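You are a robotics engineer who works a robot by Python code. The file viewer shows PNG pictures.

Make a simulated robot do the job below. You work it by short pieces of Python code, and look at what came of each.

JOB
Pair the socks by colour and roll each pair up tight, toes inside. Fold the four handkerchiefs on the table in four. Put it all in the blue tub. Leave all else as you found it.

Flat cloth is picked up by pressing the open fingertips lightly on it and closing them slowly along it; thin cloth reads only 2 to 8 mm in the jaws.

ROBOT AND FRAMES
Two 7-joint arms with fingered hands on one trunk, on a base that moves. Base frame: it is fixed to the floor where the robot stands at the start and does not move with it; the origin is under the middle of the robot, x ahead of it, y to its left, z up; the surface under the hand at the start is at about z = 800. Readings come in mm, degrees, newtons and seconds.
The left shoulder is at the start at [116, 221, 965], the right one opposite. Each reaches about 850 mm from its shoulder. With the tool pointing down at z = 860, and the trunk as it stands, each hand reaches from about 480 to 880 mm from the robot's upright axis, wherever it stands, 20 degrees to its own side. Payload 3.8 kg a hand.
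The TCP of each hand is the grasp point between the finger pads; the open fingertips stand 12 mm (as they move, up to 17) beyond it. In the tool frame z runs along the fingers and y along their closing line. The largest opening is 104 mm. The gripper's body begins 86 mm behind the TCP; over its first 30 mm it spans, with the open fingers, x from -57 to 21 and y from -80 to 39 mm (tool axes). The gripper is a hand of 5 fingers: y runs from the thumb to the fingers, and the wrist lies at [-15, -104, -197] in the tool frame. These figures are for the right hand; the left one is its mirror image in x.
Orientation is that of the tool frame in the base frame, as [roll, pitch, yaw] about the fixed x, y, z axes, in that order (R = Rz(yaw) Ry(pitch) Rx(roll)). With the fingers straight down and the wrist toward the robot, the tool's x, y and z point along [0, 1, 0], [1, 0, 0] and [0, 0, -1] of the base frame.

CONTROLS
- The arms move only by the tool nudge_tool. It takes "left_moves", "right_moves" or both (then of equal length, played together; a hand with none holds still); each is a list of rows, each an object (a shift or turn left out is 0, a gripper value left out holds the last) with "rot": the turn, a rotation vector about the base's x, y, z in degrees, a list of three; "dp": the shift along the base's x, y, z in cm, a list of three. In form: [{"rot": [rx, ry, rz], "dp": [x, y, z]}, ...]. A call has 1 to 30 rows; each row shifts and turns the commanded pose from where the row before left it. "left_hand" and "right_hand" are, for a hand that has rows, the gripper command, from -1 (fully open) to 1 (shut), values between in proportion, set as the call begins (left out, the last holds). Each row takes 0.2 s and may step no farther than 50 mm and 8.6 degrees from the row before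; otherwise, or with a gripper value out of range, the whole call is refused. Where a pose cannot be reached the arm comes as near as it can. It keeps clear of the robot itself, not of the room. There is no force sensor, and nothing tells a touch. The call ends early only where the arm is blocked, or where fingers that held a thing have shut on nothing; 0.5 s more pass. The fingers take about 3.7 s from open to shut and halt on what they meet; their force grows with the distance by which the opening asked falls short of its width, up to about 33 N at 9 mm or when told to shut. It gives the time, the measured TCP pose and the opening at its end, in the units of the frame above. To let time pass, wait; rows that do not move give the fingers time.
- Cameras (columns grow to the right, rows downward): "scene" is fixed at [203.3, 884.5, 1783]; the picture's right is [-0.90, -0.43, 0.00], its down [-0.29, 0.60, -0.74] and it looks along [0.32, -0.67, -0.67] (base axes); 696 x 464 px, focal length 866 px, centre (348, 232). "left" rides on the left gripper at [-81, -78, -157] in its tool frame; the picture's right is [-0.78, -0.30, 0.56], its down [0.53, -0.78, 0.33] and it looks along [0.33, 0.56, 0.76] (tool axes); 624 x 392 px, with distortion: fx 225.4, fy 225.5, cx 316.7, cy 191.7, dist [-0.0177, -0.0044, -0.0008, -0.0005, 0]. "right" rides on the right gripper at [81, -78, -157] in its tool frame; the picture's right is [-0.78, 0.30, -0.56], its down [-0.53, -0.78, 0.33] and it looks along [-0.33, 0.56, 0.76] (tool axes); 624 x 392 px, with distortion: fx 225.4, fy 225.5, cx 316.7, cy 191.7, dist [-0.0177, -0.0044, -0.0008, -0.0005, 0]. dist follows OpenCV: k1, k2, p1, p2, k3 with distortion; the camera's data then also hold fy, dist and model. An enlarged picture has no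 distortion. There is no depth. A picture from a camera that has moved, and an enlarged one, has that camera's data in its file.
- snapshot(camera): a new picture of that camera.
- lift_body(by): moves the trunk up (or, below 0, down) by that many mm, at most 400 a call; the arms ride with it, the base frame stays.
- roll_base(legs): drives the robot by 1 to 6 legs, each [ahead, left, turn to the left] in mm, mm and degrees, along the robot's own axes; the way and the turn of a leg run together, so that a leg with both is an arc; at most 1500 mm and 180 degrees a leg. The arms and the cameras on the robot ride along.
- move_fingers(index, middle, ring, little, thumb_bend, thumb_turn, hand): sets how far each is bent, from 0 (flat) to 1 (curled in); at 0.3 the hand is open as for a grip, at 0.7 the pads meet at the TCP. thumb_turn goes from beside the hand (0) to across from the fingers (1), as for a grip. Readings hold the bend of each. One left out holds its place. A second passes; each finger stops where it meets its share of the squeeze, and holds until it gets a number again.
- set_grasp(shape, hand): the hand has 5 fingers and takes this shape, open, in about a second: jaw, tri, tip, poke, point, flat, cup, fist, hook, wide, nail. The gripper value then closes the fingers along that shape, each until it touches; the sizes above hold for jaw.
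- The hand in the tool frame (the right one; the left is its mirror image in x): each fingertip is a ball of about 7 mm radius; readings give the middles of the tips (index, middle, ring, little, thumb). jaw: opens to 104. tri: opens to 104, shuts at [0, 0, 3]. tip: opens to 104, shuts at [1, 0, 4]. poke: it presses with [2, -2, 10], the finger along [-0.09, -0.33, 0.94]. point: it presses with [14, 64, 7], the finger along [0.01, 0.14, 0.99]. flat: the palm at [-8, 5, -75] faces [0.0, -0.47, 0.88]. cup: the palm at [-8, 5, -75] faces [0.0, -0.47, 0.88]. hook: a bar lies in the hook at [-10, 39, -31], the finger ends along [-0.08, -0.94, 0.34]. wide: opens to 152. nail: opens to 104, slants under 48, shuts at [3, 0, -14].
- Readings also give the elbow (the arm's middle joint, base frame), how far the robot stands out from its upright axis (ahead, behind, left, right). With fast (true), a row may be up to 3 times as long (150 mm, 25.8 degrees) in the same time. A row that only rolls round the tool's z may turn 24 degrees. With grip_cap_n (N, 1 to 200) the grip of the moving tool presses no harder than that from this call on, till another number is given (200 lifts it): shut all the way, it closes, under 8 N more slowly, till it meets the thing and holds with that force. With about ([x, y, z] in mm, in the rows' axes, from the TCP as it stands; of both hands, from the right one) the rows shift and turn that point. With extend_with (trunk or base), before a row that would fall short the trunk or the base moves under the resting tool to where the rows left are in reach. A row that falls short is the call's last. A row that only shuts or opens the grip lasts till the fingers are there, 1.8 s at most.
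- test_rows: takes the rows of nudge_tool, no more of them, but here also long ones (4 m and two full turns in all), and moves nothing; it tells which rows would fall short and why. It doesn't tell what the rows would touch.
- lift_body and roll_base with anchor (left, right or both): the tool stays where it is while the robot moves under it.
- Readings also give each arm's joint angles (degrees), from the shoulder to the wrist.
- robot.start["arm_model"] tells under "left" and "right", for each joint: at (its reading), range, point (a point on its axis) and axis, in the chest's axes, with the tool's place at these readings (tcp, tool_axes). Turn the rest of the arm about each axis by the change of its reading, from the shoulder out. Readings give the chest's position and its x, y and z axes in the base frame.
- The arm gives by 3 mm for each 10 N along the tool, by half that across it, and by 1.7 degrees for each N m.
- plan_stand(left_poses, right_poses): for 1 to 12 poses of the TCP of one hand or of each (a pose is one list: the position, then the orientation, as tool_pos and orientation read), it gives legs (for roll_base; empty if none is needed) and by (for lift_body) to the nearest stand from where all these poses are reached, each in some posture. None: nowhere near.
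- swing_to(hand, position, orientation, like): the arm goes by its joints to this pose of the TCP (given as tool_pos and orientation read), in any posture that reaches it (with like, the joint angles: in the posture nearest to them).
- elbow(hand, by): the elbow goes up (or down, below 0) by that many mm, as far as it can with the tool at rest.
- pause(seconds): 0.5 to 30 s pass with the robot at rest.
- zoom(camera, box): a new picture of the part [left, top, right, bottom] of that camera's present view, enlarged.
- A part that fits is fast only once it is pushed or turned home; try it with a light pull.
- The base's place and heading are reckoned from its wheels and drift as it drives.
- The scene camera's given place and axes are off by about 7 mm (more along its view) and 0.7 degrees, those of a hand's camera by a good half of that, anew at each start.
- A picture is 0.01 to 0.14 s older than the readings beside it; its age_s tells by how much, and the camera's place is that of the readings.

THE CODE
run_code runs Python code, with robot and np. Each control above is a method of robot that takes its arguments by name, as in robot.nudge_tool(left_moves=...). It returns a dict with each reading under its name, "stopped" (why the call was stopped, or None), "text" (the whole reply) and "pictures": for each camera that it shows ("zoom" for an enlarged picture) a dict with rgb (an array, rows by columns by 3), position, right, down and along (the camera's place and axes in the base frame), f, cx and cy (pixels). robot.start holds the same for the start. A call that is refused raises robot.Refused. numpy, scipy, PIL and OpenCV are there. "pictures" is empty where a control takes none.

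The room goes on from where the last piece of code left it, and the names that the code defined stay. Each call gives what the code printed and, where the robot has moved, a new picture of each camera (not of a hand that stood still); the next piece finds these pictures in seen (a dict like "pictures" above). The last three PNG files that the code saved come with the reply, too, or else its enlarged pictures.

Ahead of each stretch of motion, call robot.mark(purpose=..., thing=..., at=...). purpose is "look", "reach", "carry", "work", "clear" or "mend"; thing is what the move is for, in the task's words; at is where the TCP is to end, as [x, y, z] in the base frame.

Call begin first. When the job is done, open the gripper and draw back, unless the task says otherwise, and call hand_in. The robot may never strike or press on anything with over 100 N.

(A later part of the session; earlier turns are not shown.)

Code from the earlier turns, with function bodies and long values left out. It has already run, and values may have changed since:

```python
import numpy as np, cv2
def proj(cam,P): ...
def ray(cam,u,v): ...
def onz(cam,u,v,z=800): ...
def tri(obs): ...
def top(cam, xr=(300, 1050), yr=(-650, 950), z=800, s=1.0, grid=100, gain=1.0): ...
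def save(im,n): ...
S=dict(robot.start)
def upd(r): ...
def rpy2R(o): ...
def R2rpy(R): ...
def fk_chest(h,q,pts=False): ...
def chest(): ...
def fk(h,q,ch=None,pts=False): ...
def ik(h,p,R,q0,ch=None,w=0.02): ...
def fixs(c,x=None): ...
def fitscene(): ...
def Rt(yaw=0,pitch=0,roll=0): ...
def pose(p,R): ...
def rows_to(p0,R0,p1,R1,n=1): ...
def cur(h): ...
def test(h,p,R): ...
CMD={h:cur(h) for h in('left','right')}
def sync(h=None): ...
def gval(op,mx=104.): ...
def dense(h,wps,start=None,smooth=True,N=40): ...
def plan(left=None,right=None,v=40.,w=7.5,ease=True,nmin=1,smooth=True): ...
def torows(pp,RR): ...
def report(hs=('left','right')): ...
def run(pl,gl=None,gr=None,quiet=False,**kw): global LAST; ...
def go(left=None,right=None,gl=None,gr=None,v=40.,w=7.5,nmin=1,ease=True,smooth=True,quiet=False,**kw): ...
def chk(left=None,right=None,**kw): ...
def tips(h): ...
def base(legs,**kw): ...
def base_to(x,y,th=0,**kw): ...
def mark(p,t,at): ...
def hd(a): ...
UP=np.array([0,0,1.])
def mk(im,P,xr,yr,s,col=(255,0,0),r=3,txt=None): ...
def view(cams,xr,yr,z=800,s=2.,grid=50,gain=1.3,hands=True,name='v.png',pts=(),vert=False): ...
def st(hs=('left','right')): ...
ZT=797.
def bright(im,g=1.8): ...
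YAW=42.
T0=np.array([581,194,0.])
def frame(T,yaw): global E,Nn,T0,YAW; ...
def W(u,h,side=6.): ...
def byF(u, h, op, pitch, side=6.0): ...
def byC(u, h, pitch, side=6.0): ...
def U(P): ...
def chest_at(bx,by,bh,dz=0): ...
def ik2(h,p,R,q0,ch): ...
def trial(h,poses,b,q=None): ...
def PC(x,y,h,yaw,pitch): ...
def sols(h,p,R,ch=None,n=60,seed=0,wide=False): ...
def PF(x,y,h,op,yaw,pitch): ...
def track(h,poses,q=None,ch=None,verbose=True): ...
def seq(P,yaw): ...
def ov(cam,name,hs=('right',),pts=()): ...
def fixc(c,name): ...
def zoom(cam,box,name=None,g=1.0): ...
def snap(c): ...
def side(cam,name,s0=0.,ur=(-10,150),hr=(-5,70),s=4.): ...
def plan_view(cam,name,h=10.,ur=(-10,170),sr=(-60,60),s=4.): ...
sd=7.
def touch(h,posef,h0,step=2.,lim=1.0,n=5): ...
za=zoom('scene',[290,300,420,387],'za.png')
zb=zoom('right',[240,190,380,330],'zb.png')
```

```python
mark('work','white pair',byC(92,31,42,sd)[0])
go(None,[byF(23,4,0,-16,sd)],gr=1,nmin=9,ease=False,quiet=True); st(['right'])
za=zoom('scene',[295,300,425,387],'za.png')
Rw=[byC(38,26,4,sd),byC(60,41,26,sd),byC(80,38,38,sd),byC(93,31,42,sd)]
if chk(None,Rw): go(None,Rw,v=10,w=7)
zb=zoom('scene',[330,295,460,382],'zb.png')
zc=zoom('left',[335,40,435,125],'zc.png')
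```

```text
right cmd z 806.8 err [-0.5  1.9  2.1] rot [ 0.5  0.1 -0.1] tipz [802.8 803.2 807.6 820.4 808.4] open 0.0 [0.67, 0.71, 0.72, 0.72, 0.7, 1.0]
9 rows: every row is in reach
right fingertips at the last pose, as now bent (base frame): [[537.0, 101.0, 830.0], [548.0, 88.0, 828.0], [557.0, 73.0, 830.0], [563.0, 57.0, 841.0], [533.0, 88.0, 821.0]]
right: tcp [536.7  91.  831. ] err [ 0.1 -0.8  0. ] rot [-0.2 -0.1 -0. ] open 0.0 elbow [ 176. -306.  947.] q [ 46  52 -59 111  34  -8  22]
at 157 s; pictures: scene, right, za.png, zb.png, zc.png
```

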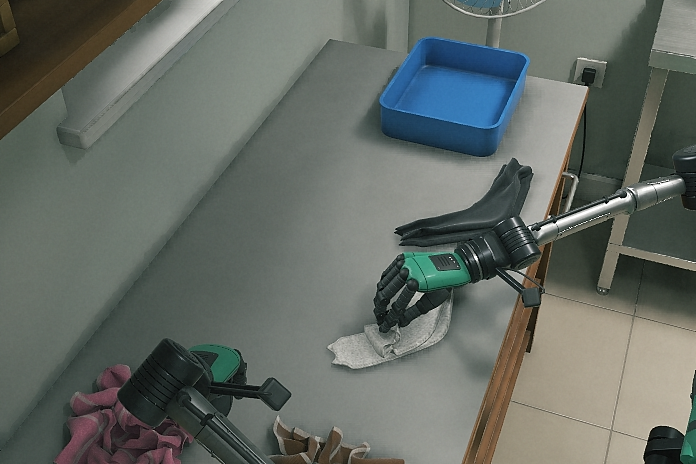

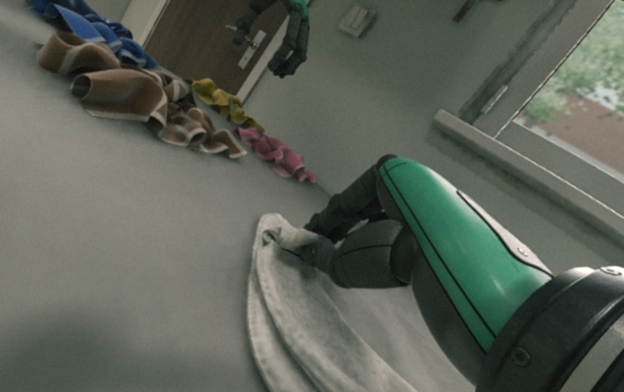

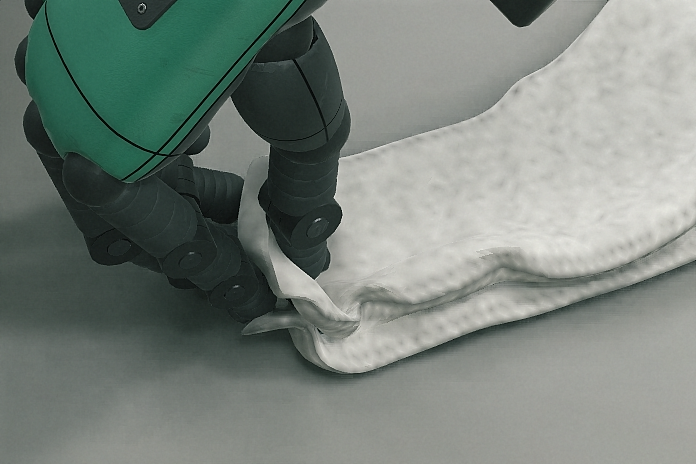

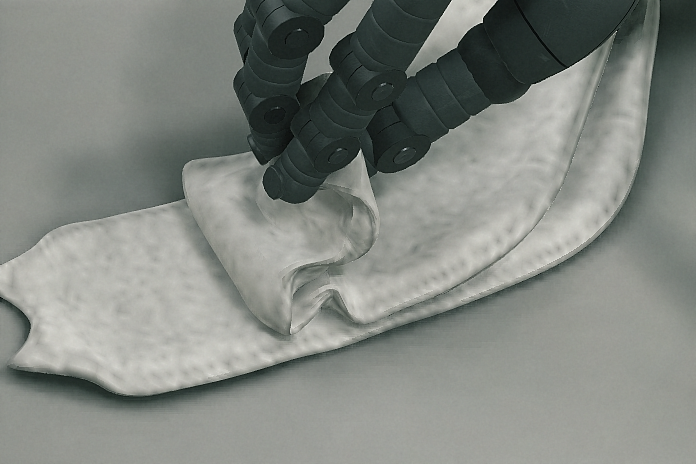

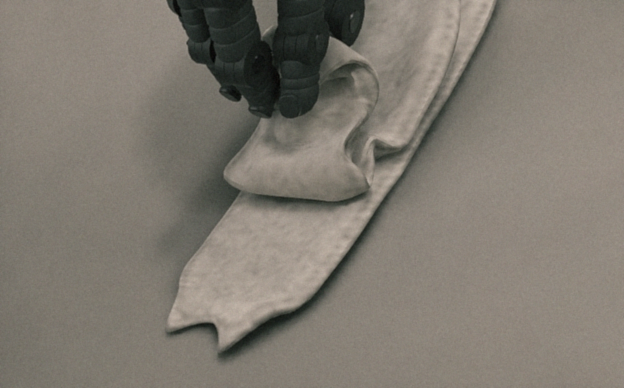

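```python
mark('work','white pair',byF(100,22,30,-10,sd)[0])
go(None,[byC(103,33,42,sd)],v=10,quiet=True)
go(None,[byF(103,36,12,28,sd),byF(103,29,26,0,sd),byF(101,21,30,-11,sd)],gr=gval(30),v=8,w=6,quiet=True)
def Lp(u,h,side=0.,roll=0.,dyaw=0.):
    R=Rt(YAW-90+dyaw,0,roll); return (W(u,h,side)-R@np.array([0,0,4.]),R)
mark('reach','lower white toe',Lp(15,40,7)[0])
go(None,[byF(100,50,30,-8,sd)],v=18,quiet=True)
Rw=[(W(130,110,-70),Rt(35,0)),([545,-150,935],Rt(20,0)),([545,-170,935],Rt(20,0))]
L=[([612,330,925],Rt(-62)),Lp(12,80,20),Lp(15,42,7)]
if chk(L,Rw): go(L,Rw,gl=gval(62))
za=zoom('left',[240,150,440,330],'za.png')
zb=zoom('scene',[300,285,450,385],'zb.png')
plan_view(za,'v.png',4)
```

```text
9 rows: every row is in reach
left fingertips at the last pose, as now bent (base frame): [[616.0, 120.0, 840.0], [627.0, 132.0, 841.0], [638.0, 144.0, 844.0], [651.0, 154.0, 857.0], [561.0, 179.0, 842.0]]
right fingertips at the last pose, as now bent (base frame): [[563.0, -157.0, 930.0], [570.0, -173.0, 930.0], [575.0, -189.0, 933.0], [582.0, -203.0, 946.0], [523.0, -178.0, 931.0]]
left: tcp [590.4 150.9 844.3] err [-1.3  0.1  1.3] rot [ 0.4 -0.1  0.2] open 61.8 elbow [ 306.  477. 1014.] q [ 80  31 -71  88  64 -60  12]
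right: tcp [ 545.1 -170.9  934.8] err [ 0.1 -0.9 -0.2] rot [0.3 0.  0.2] open 30.7 elbow [ 159. -361. 1078.] q [ 83  73 -64 106  80 -63  12]
at 164 s; pictures: scene, right, left, za.png, zb.png, v.png
```

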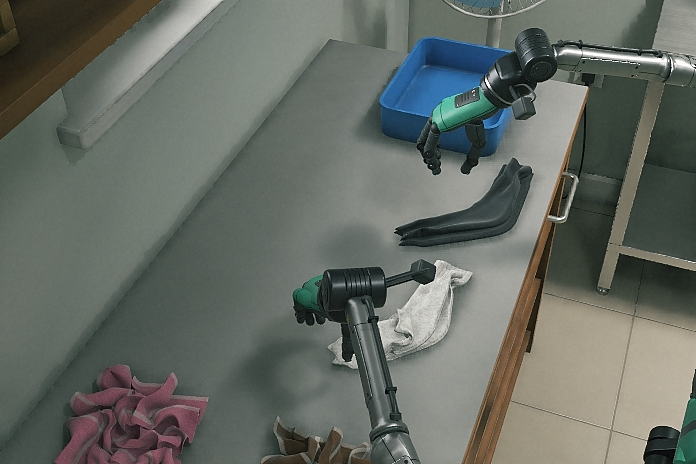

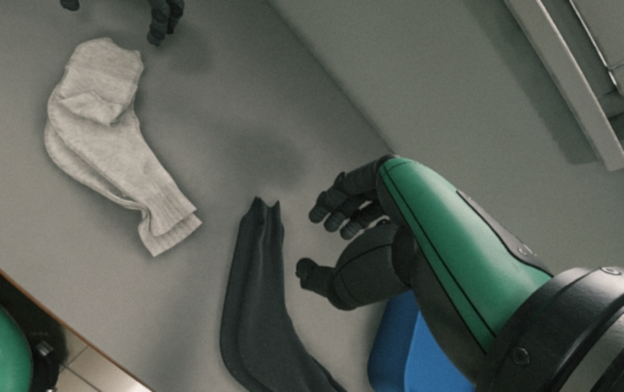

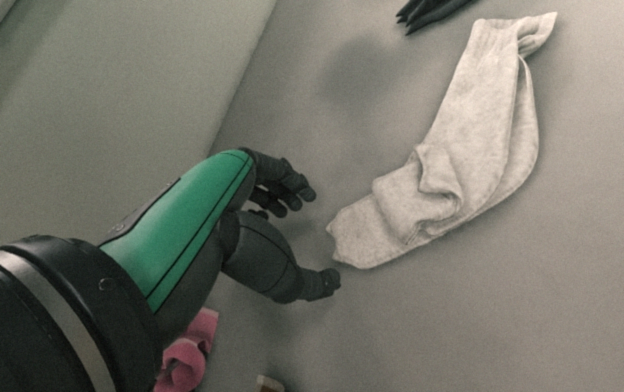

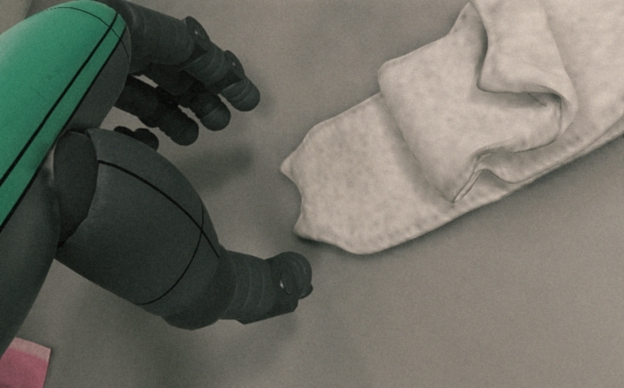

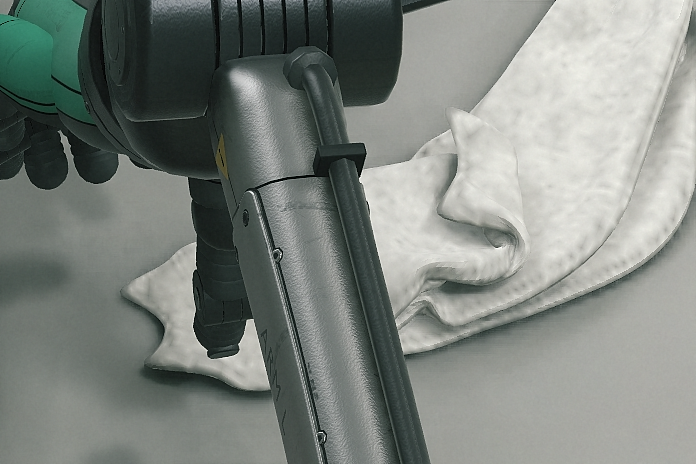

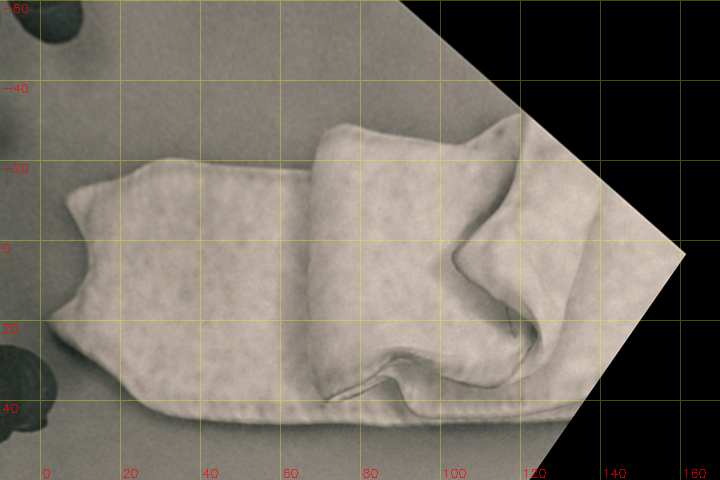

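```python
sd=8.
mark('reach','lower white toe',Lp(17,6,sd)[0])
hc,e=touch('left',lambda h:Lp(17,h,sd),6.)
mark('work','white pair',Lp(92,38,sd,55)[0])
go([Lp(17,hc+1,sd)],None,gl=1,nmin=10,ease=False,quiet=True); st(['left'])
L=[Lp(25,36,sd,8),Lp(46,54,sd,25),Lp(72,54,sd,42),Lp(94,40,sd,55)]
if chk(L,None): go(L,None,v=11,w=7)
za=zoom('left',[250,150,450,330],'za.png')
zb=zoom('scene',[330,285,480,385],'zb.png')
zc=zoom('right',[30,20,190,180],'zc.png')
```

```text
h 6.0 give 0.4 tip [7.3 7.2 8.7]
  h 4.0 give 1.3 tip [6.3 6.2 7.6]
left cmd z 806.0 err [-1.7  0.9  2.9] rot [ 0.4 -0.1  0.2] tipz [804.7 804.1 809.1 820.6 805. ] open 0.0 [0.7, 0.71, 0.72, 0.44, 0.7, 1.0]
9 rows: every row is in reach
left fingertips at the last pose, as now bent (base frame): [[533.0, 90.0, 831.0], [541.0, 100.0, 848.0], [544.0, 103.0, 863.0], [575.0, 73.0, 883.0], [527.0, 102.0, 839.0]]
left: tcp [533.5  91.3 841.8] err [-1.3 -0.   2.5] rot [ 0.1 -0.3  0. ] open 0.0 elbow [ 337.  374. 1023.] q [ 87  10 -99 100  12 -92  33]
at 174 s; pictures: scene, left, za.png, zb.png, zc.png
```

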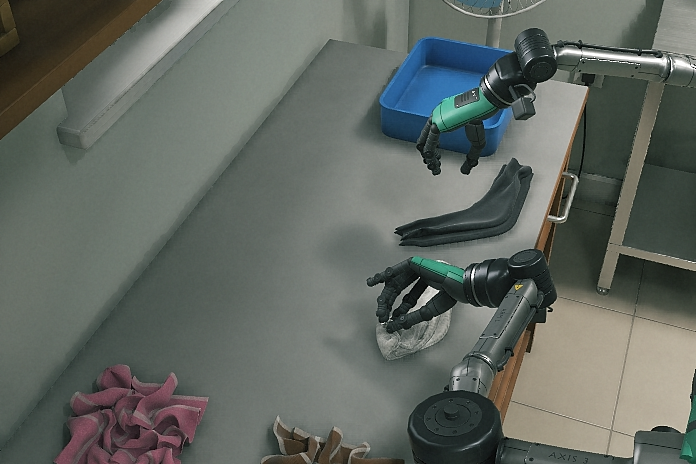

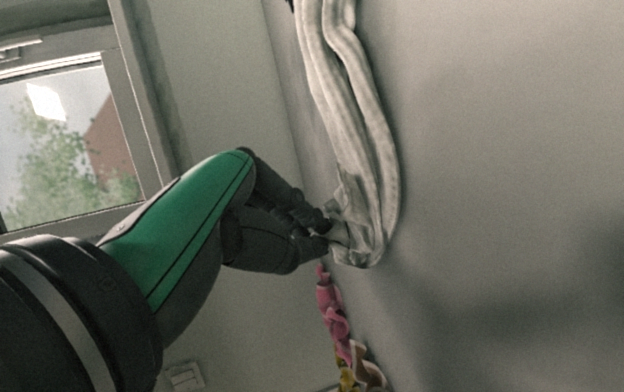

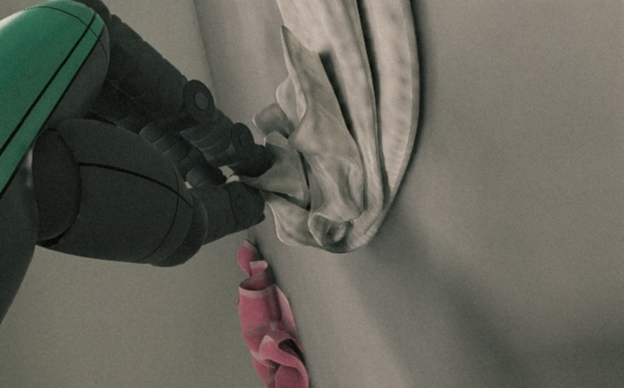

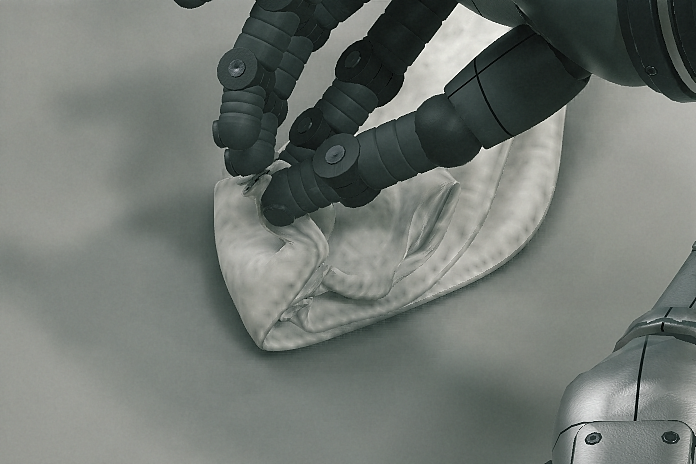

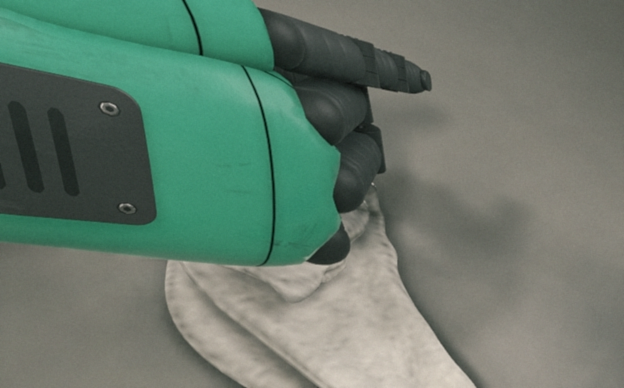

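```python
mark('work','white pair',Lp(109,31,sd,55)[0])
go([Lp(109,32,sd,55)],None,v=8,quiet=True)
go([Lp(110,32,sd,55)],None,gl=gval(44),nmin=5,quiet=True); st(['left'])
mark('reach','fold of the white pair',Lp(80,55,sd,0)[0])
go([Lp(104,52,sd,38),Lp(82,56,sd,0)],None,gl=gval(90),v=14,w=7.5,quiet=True)
za=zoom('left',[270,130,470,310],'za.png')
zc=zoom('right',[30,20,190,180],'zc.png')
plan_view(za,'v.png',15,ur=(30,210))
```

```text
left cmd z 831.3 err [-1.4  0.7  1.6] rot [ 0.1 -0.2  0. ] tipz [825.9 839.2 856.  874.2 831.4] open 44.3 [0.53, 0.53, 0.53, 0.53, 0.53, 1.0]
at 180 s; pictures: scene, left, za.png, zc.png, v.png
```

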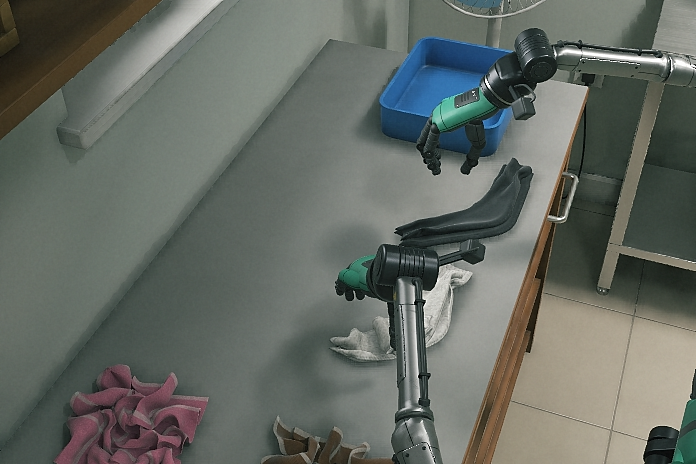

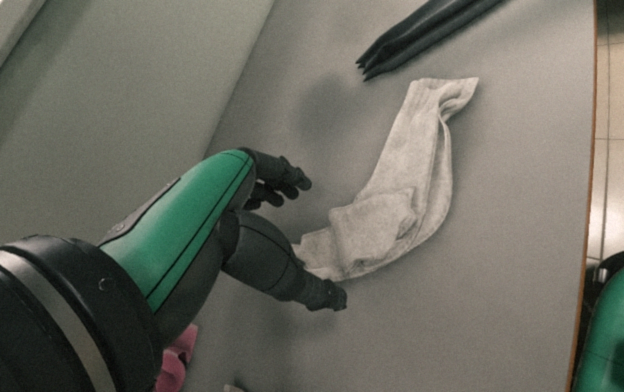

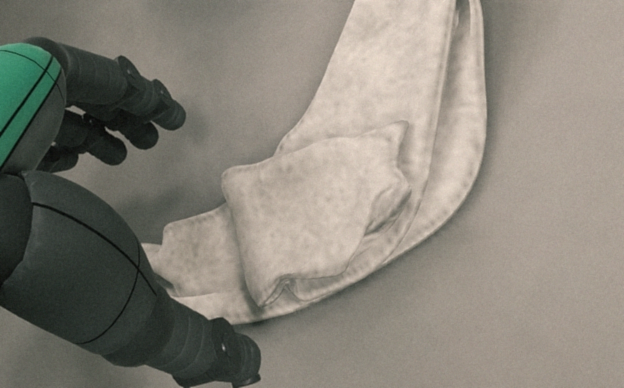

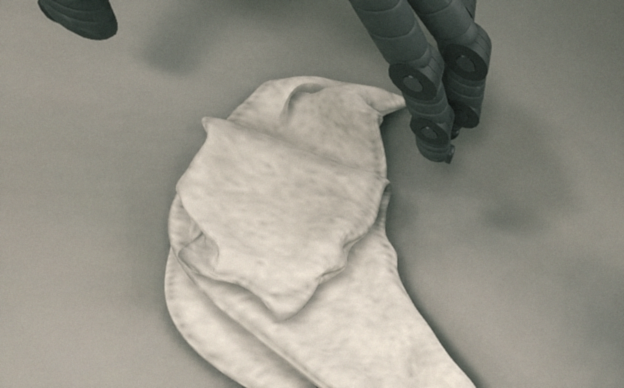

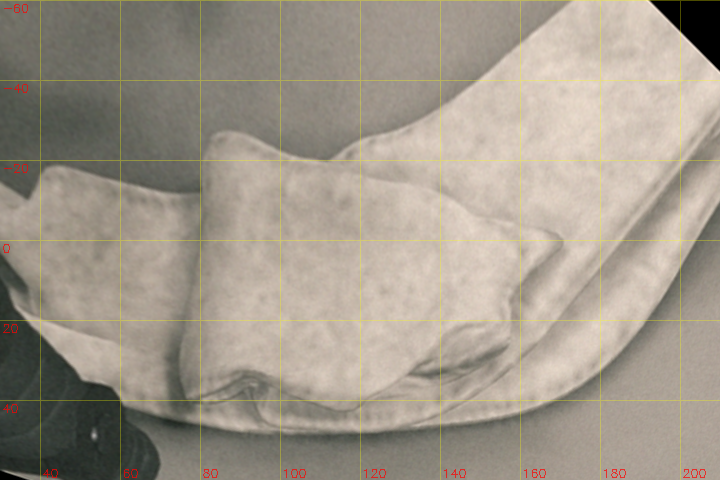

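```python
mark('mend','lower white toe',byF(0,42,34,-5,8)[0])
L=[(W(60,100,90),Rt(-55)),([610,340,935],Rt(-70)),([610,375,935],Rt(-72))]
Rw=[([545,-120,935],Rt(25,0)),(W(70,100,-30),Rt(42,0)),byF(0,48,34,-5,8)]
if chk(L,Rw): go(L,Rw,gl=gval(70),gr=gval(34))
za=zoom('scene',[305,290,455,390],'za.png')
zb=zoom('right',[220,190,380,350],'zb.png')
save(np.concatenate([plan_view(za,None,5),plan_view(zb,None,5)],0),'v.png')
```

```text
11 rows: every row is in reach
left fingertips at the last pose, as now bent (base frame): [[620.0, 324.0, 932.0], [636.0, 330.0, 933.0], [652.0, 335.0, 937.0], [665.0, 339.0, 953.0], [592.0, 426.0, 934.0]]
right fingertips at the last pose, as now bent (base frame): [[595.0, 165.0, 844.0], [608.0, 154.0, 844.0], [620.0, 142.0, 847.0], [633.0, 134.0, 860.0], [569.0, 128.0, 849.0]]
left: tcp [608.8 375.9 937.6] err [-1.2  0.9  2.6] rot [ 0.2 -0.   0.2] open 70.1 elbow [ 277.  538. 1052.] q [ 84  44 -54  66  98 -85 -53]
right: tcp [585.2 145.2 850.6] err [ 0.1 -0.  -0.5] rot [0.  0.  0.3] open 33.8 elbow [ 323. -179. 1038.] q [ 87  23 -77  80  72 -63   8]
at 183 s; pictures: scene, right, left, za.png, zb.png, v.png
```

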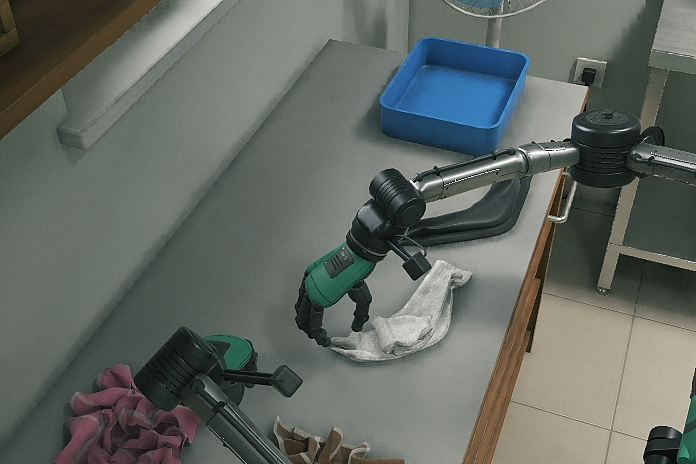

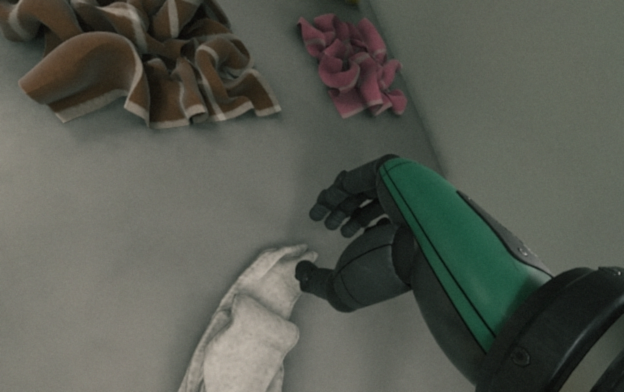

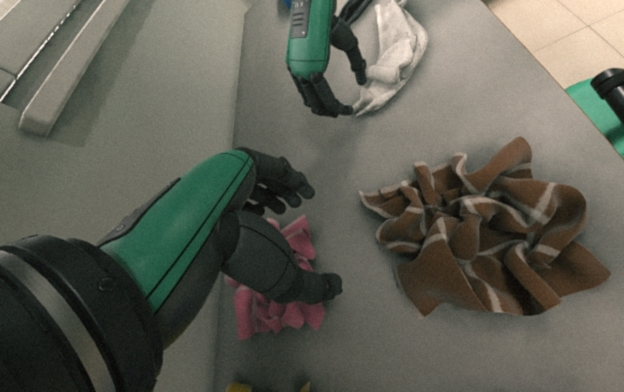

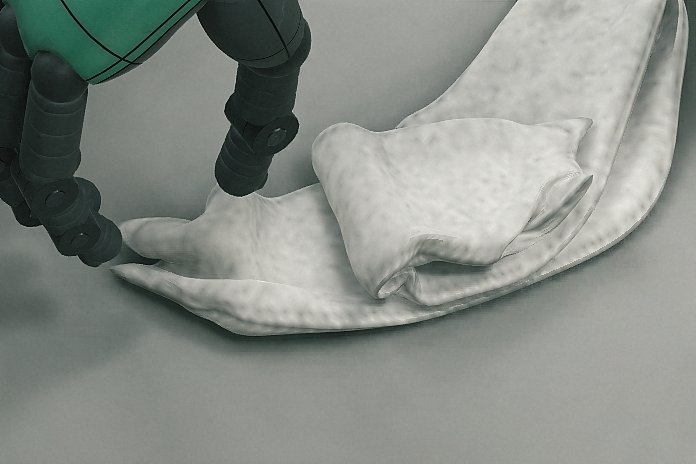

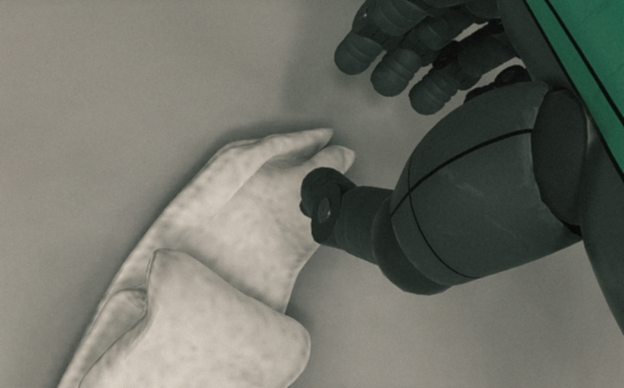

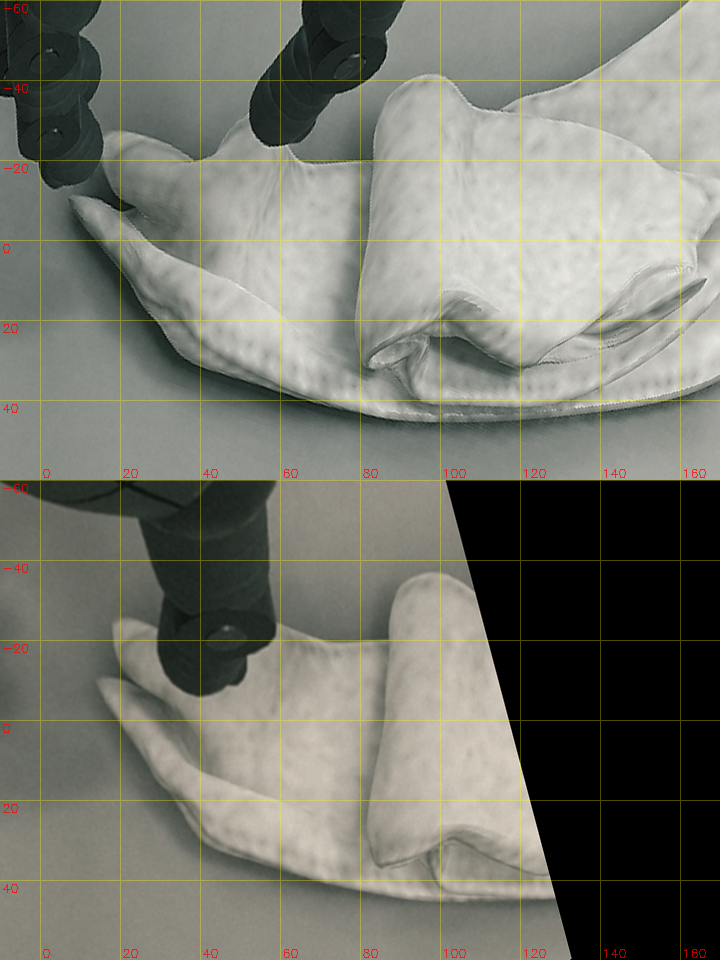

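```python
sd=1.
mark('mend','lower white toe',byF(1,4,34,-4,sd)[0])
go(None,[byF(1,4,34,-4,sd)],v=16,quiet=True)
go(None,[byF(33,4,0,-12,sd)],gr=1,nmin=9,ease=False,quiet=True); st(['right'])
za=zoom('scene',[305,295,445,388],'za.png')
sd=7.
Rw=[byC(46,28,6,3),byC(66,45,26,5),byC(88,46,38,sd),byC(104,40,42,sd)]
if chk(None,Rw): go(None,Rw,v=10,w=7)
zb=zoom('scene',[335,290,465,377],'zb.png')
zc=zoom('left',[335,40,435,125],'zc.png')
```

```text
right cmd z 806.4 err [0.7 1.  2.2] rot [ 0.1 -0.1  0. ] tipz [804.6 802.1 808.1 819.8 805.8] open 0.0 [0.69, 0.7, 0.72, 0.72, 0.7, 1.0]
9 rows: every row is in reach
right fingertips at the last pose, as now bent (base frame): [[526.0, 87.0, 836.0], [542.0, 81.0, 840.0], [549.0, 64.0, 840.0], [556.0, 49.0, 850.0], [529.0, 81.0, 833.0]]
right: tcp [528.6  82.6 839.7] err [-0.5 -1.2 -0.3] rot [-0.1 -0.   0.2] open 0.0 elbow [ 169. -316.  957.] q [ 46  56 -59 113  34  -8  24]
at 189 s; pictures: scene, right, za.png, zb.png, zc.png
```

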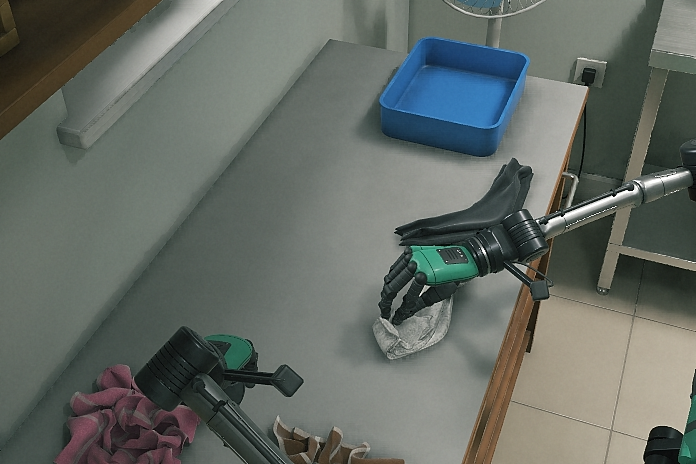

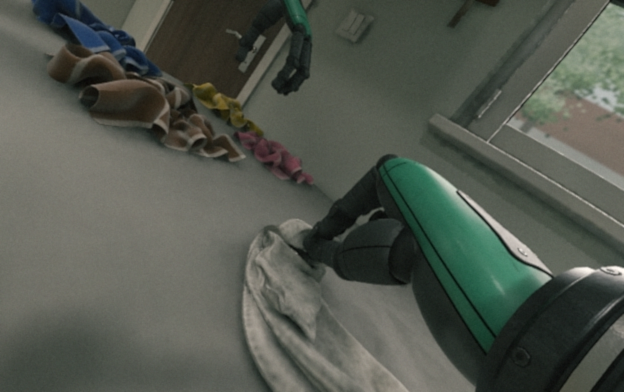

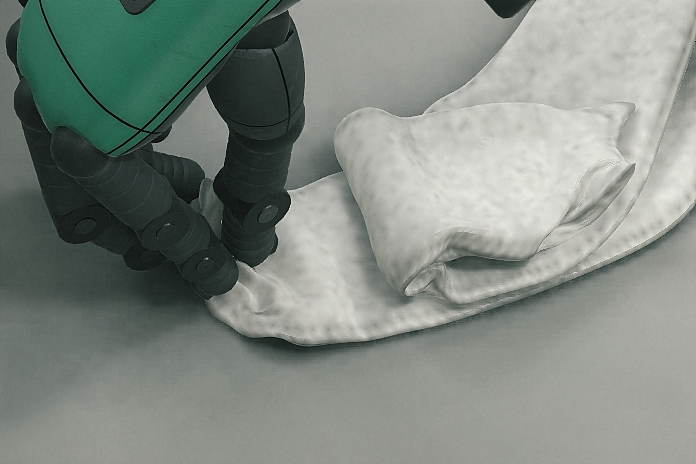

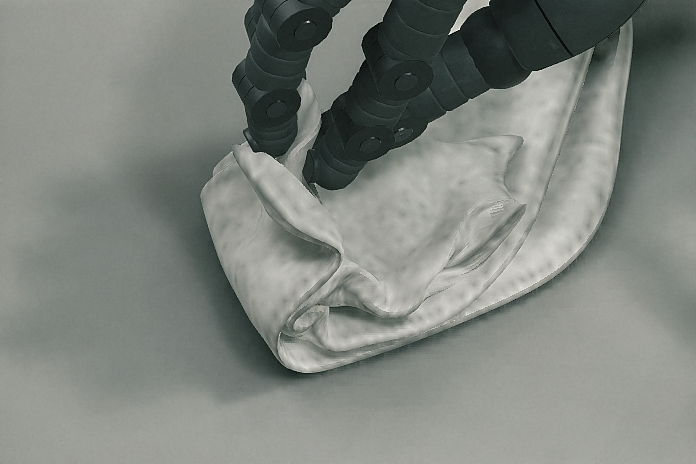

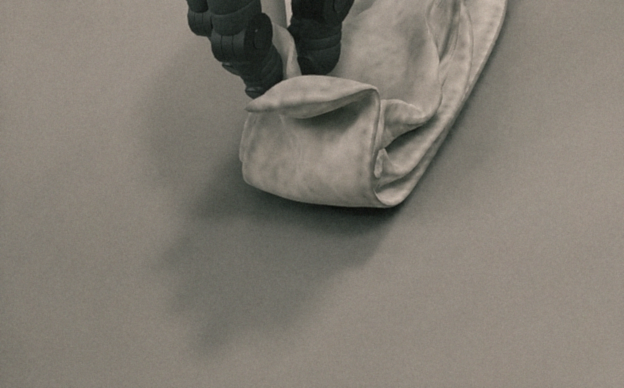

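```python
mark('work','white pair',byF(118,24,30,-13,sd)[0])
go(None,[byC(117,38,42,sd)],v=8,quiet=True)
go(None,[byF(115,41,12,28,sd),byF(118,34,26,0,sd),byF(119,22,30,-16,sd)],gr=gval(30),v=7,w=6,quiet=True); st(['right'])
zb=zoom('scene',[345,285,475,372],'zb.png')
zc=zoom('left',[340,30,440,115],'zc.png')
za=zoom('right',[220,170,380,330],'za.png')
```

```text
right cmd z 828.9 err [-0.1 -1.2  0.4] rot [ 0.2  0.1 -0. ] tipz [819.6 820.1 823.  834.1 833. ] open 29.4 [0.58, 0.59, 0.58, 0.58, 0.59, 1.0]
at 193 s; pictures: scene, right, zb.png, zc.png, za.png
```

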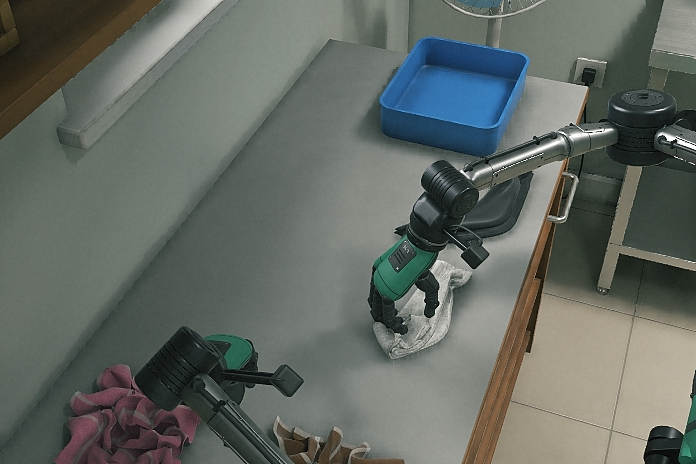

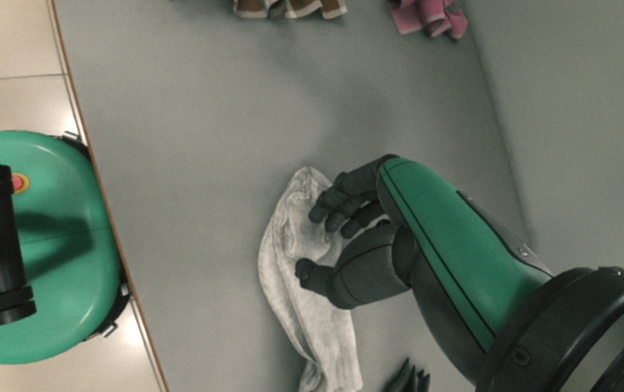

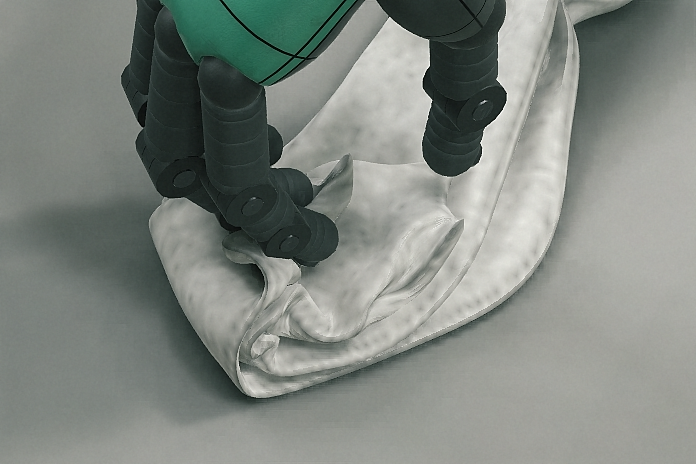

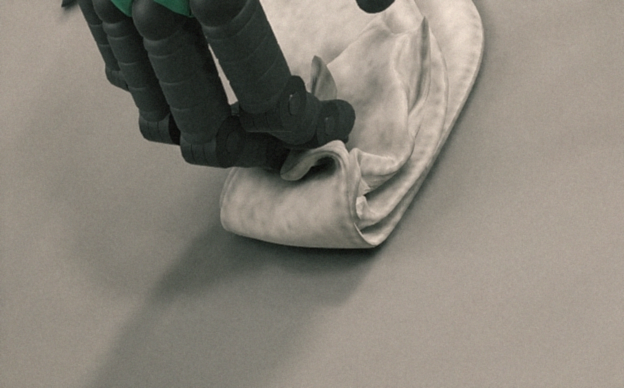

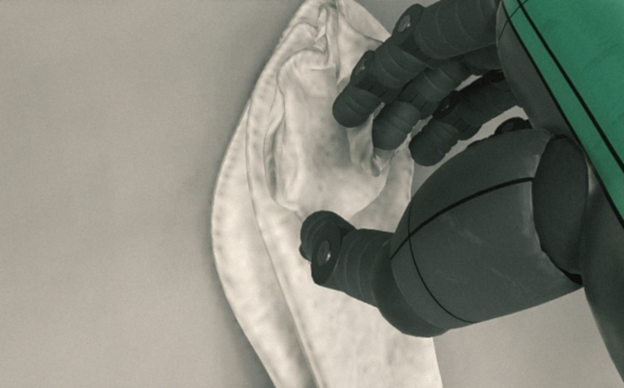

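```python
def byT(u,h,pitch,side,ty=-10.):
    R=Rt(YAW,pitch); return (W(u,h,side)-R@np.array([0,ty,4.]),R)
def fing(h,b,thumb=None):
    a=dict(index=b,middle=b,ring=b,little=b,hand=h)
    if thumb is not None: a['thumb_bend']=thumb
    r=upd(robot.move_fingers(**a)); 
    if r['stopped']: print(r['stopped'])
sd=4.
mark('work','white pair',byT(107,19,20,sd)[0])
go(None,[byF(119,22,6,-30,6)],gr=gval(6),nmin=5,ease=False,quiet=True); print([U(t) for t in tips('right')])
go(None,[byT(130,34,0,5),byT(111,33,18,sd),byT(107,19,22,sd)],v=11,w=7.5,quiet=True); print([U(t) for t in tips('right')])
za=zoom('scene',[335,285,465,372],'za.png')
fing('right',0.47); print([U(t) for t in tips('right')],S['right_fingertips'])
zb=zoom('scene',[335,285,465,372],'zb.png')
zc=zoom('left',[335,35,435,120],'zc.png')
```

```text
[array([122.4,  11.5,  24.5]), array([119.4,  -6.1,  23.8]), array([120.2, -22.4,  27.3]), array([111.9, -37.8,  36. ]), array([128. ,   5.1,  31.2])]
[array([89.7,  9.2, 26.1]), array([88.9, -8.3, 26.9]), array([ 90.9, -25. ,  30.6]), array([ 93.7, -38.4,  41.8]), array([109.8,   2.6,  19.7])]
[array([70.9,  9.4, 32.6]), array([72.5, -7.6, 32.9]), array([ 67.7, -23.7,  37.8]), array([ 71.4, -38.5,  50.6]), array([109.9,   2.6,  19.2])] [[6.1, 29.8, 4.9], [-10.9, 28.4, 4.0], [-27.0, 34.6, 1.2], [-41.8, 35.9, -12.0], [-0.6, -11.4, 2.7]]
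at 198 s; pictures: scene, right, za.png, zb.png, zc.png
```

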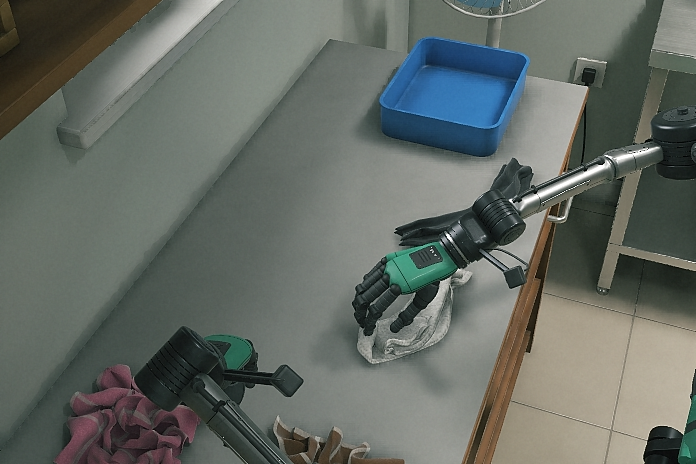

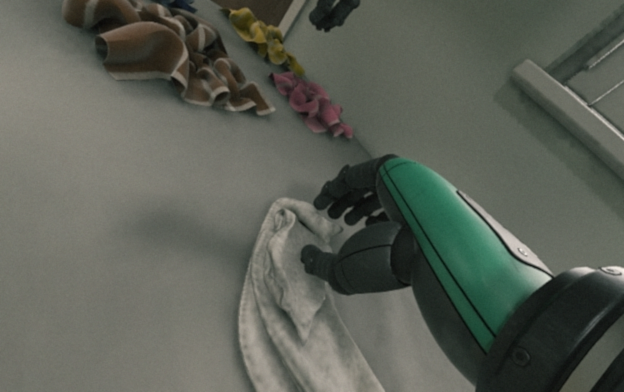

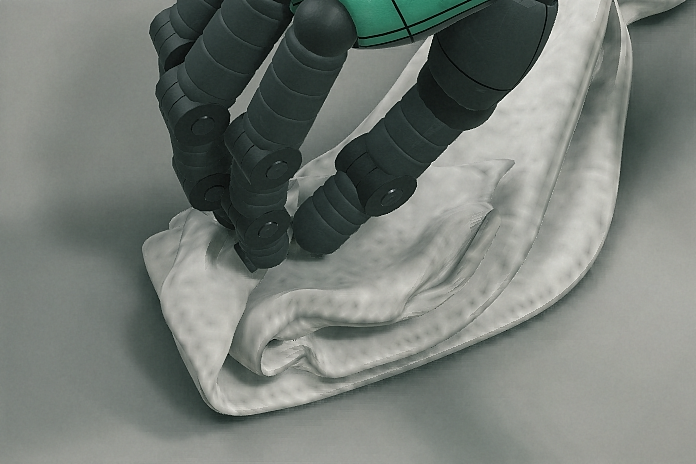

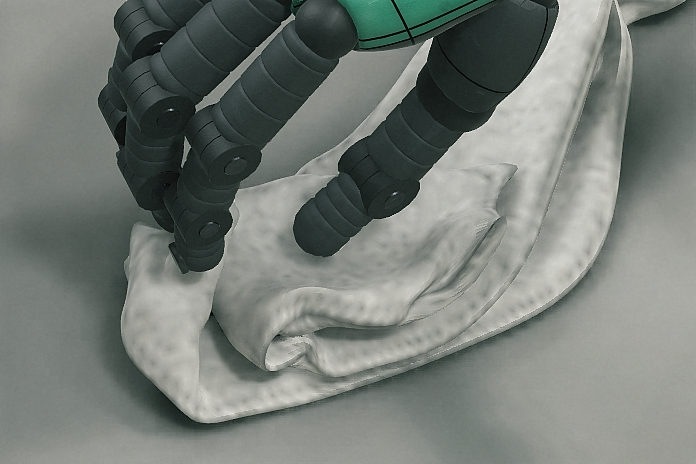

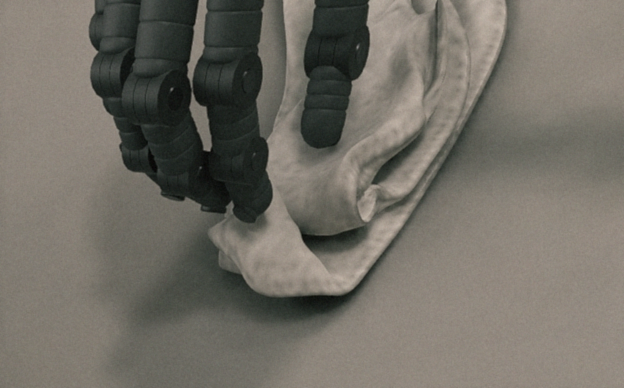

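```python
sd=4.
mark('mend','lower white toe',byF(124,22,6,-14,6)[0])
go(None,[byT(108,25,22,sd)],v=8,quiet=True)
fing('right',0.66); print([U(t) for t in tips('right')])
go(None,[byF(104,32,6,-5,6),byF(122,26,6,-25,6),byF(126,22,6,-28,6)],v=8,w=7,quiet=True); print([U(t) for t in tips('right')])
r=upd(robot.move_fingers(index=0.0,middle=1,ring=1,little=1,thumb_bend=0.45,hand='left')); print(S['left_fingertips'],S['left_bend'])
zb=zoom('scene',[345,285,475,372],'zb.png')
zc=zoom('left',[340,30,440,115],'zc.png')
```

```text
[array([83.9, 10.3, 34.1]), array([82.9, -8.3, 33.6]), array([ 83.5, -24.6,  38.2]), array([ 87.3, -39.7,  48.7]), array([110.1,   2.8,  25.3])]
[array([124.9,  12. ,  20.4]), array([124. ,  -6. ,  20.2]), array([121.7, -21.7,  24. ]), array([115.4, -36.6,  33.4]), array([145.1,   5.1,  33. ])]
[[-9.6, 70.5, -3.0], [11.3, 13.7, -0.9], [28.6, 12.9, -4.5], [44.5, 14.9, -11.2], [0.1, -41.4, 3.3]] [0.23, 0.68, 0.68, 0.65, 0.46, 0.99]
at 204 s; pictures: scene, right, left, zb.png, zc.png
```

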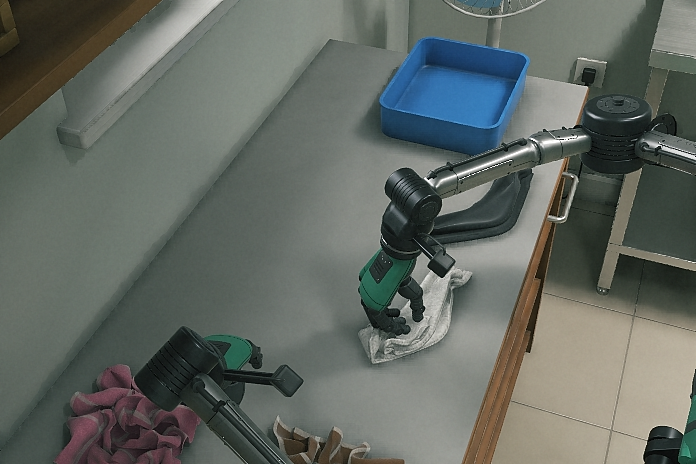

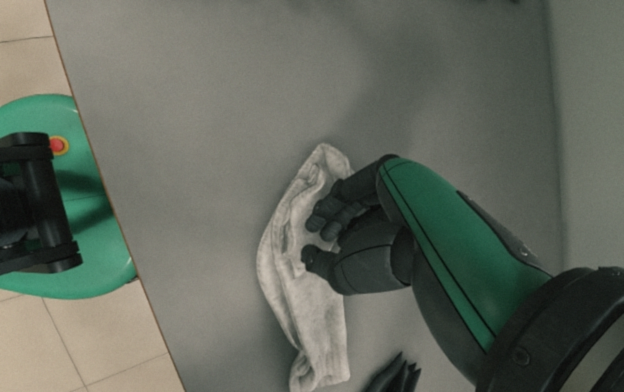

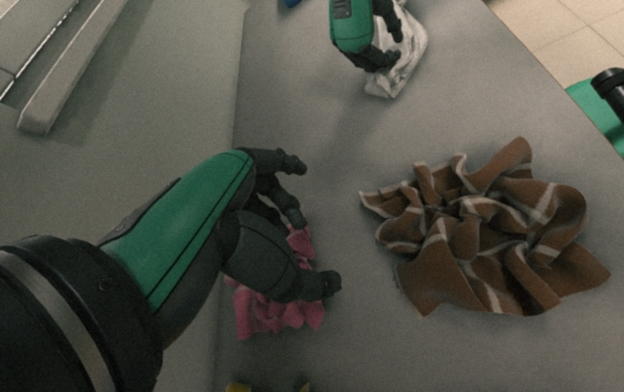

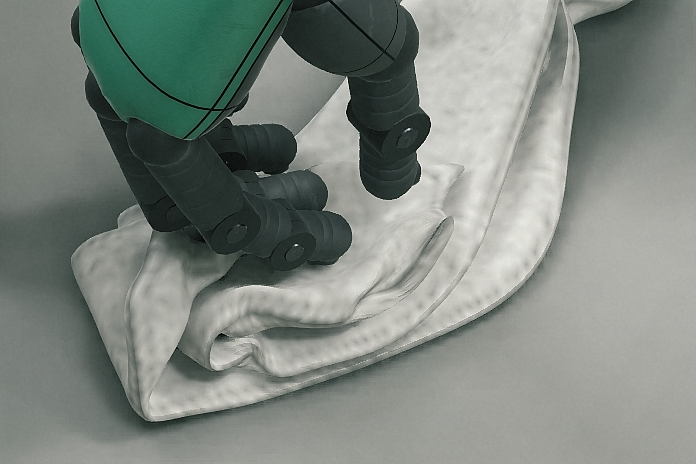

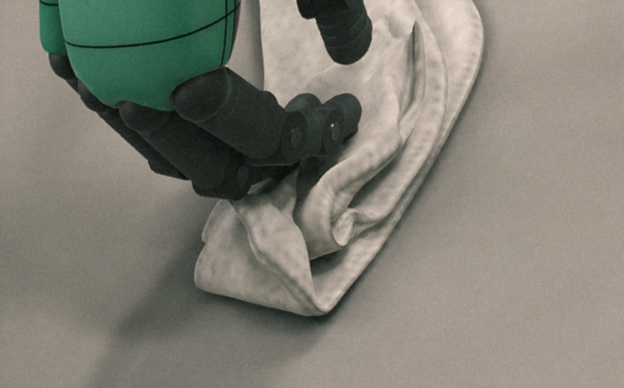

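```python
mark('mend','lower white toe',byF(20,55,34,-5,4)[0])
go(None,[byF(124,48,6,-20,6),byF(100,66,20,-10,5),byF(40,62,34,-5,4)],gr=gval(34),v=16,quiet=True)
za=zoom('scene',[315,285,455,378],'za.png')
zb=zoom('right',[220,170,380,330],'zb.png')
save(np.concatenate([plan_view(za,None,8),plan_view(zb,None,8)],0),'v.png')
```

```text
at 206 s; pictures: scene, right, left, za.png, zb.png, v.png
```

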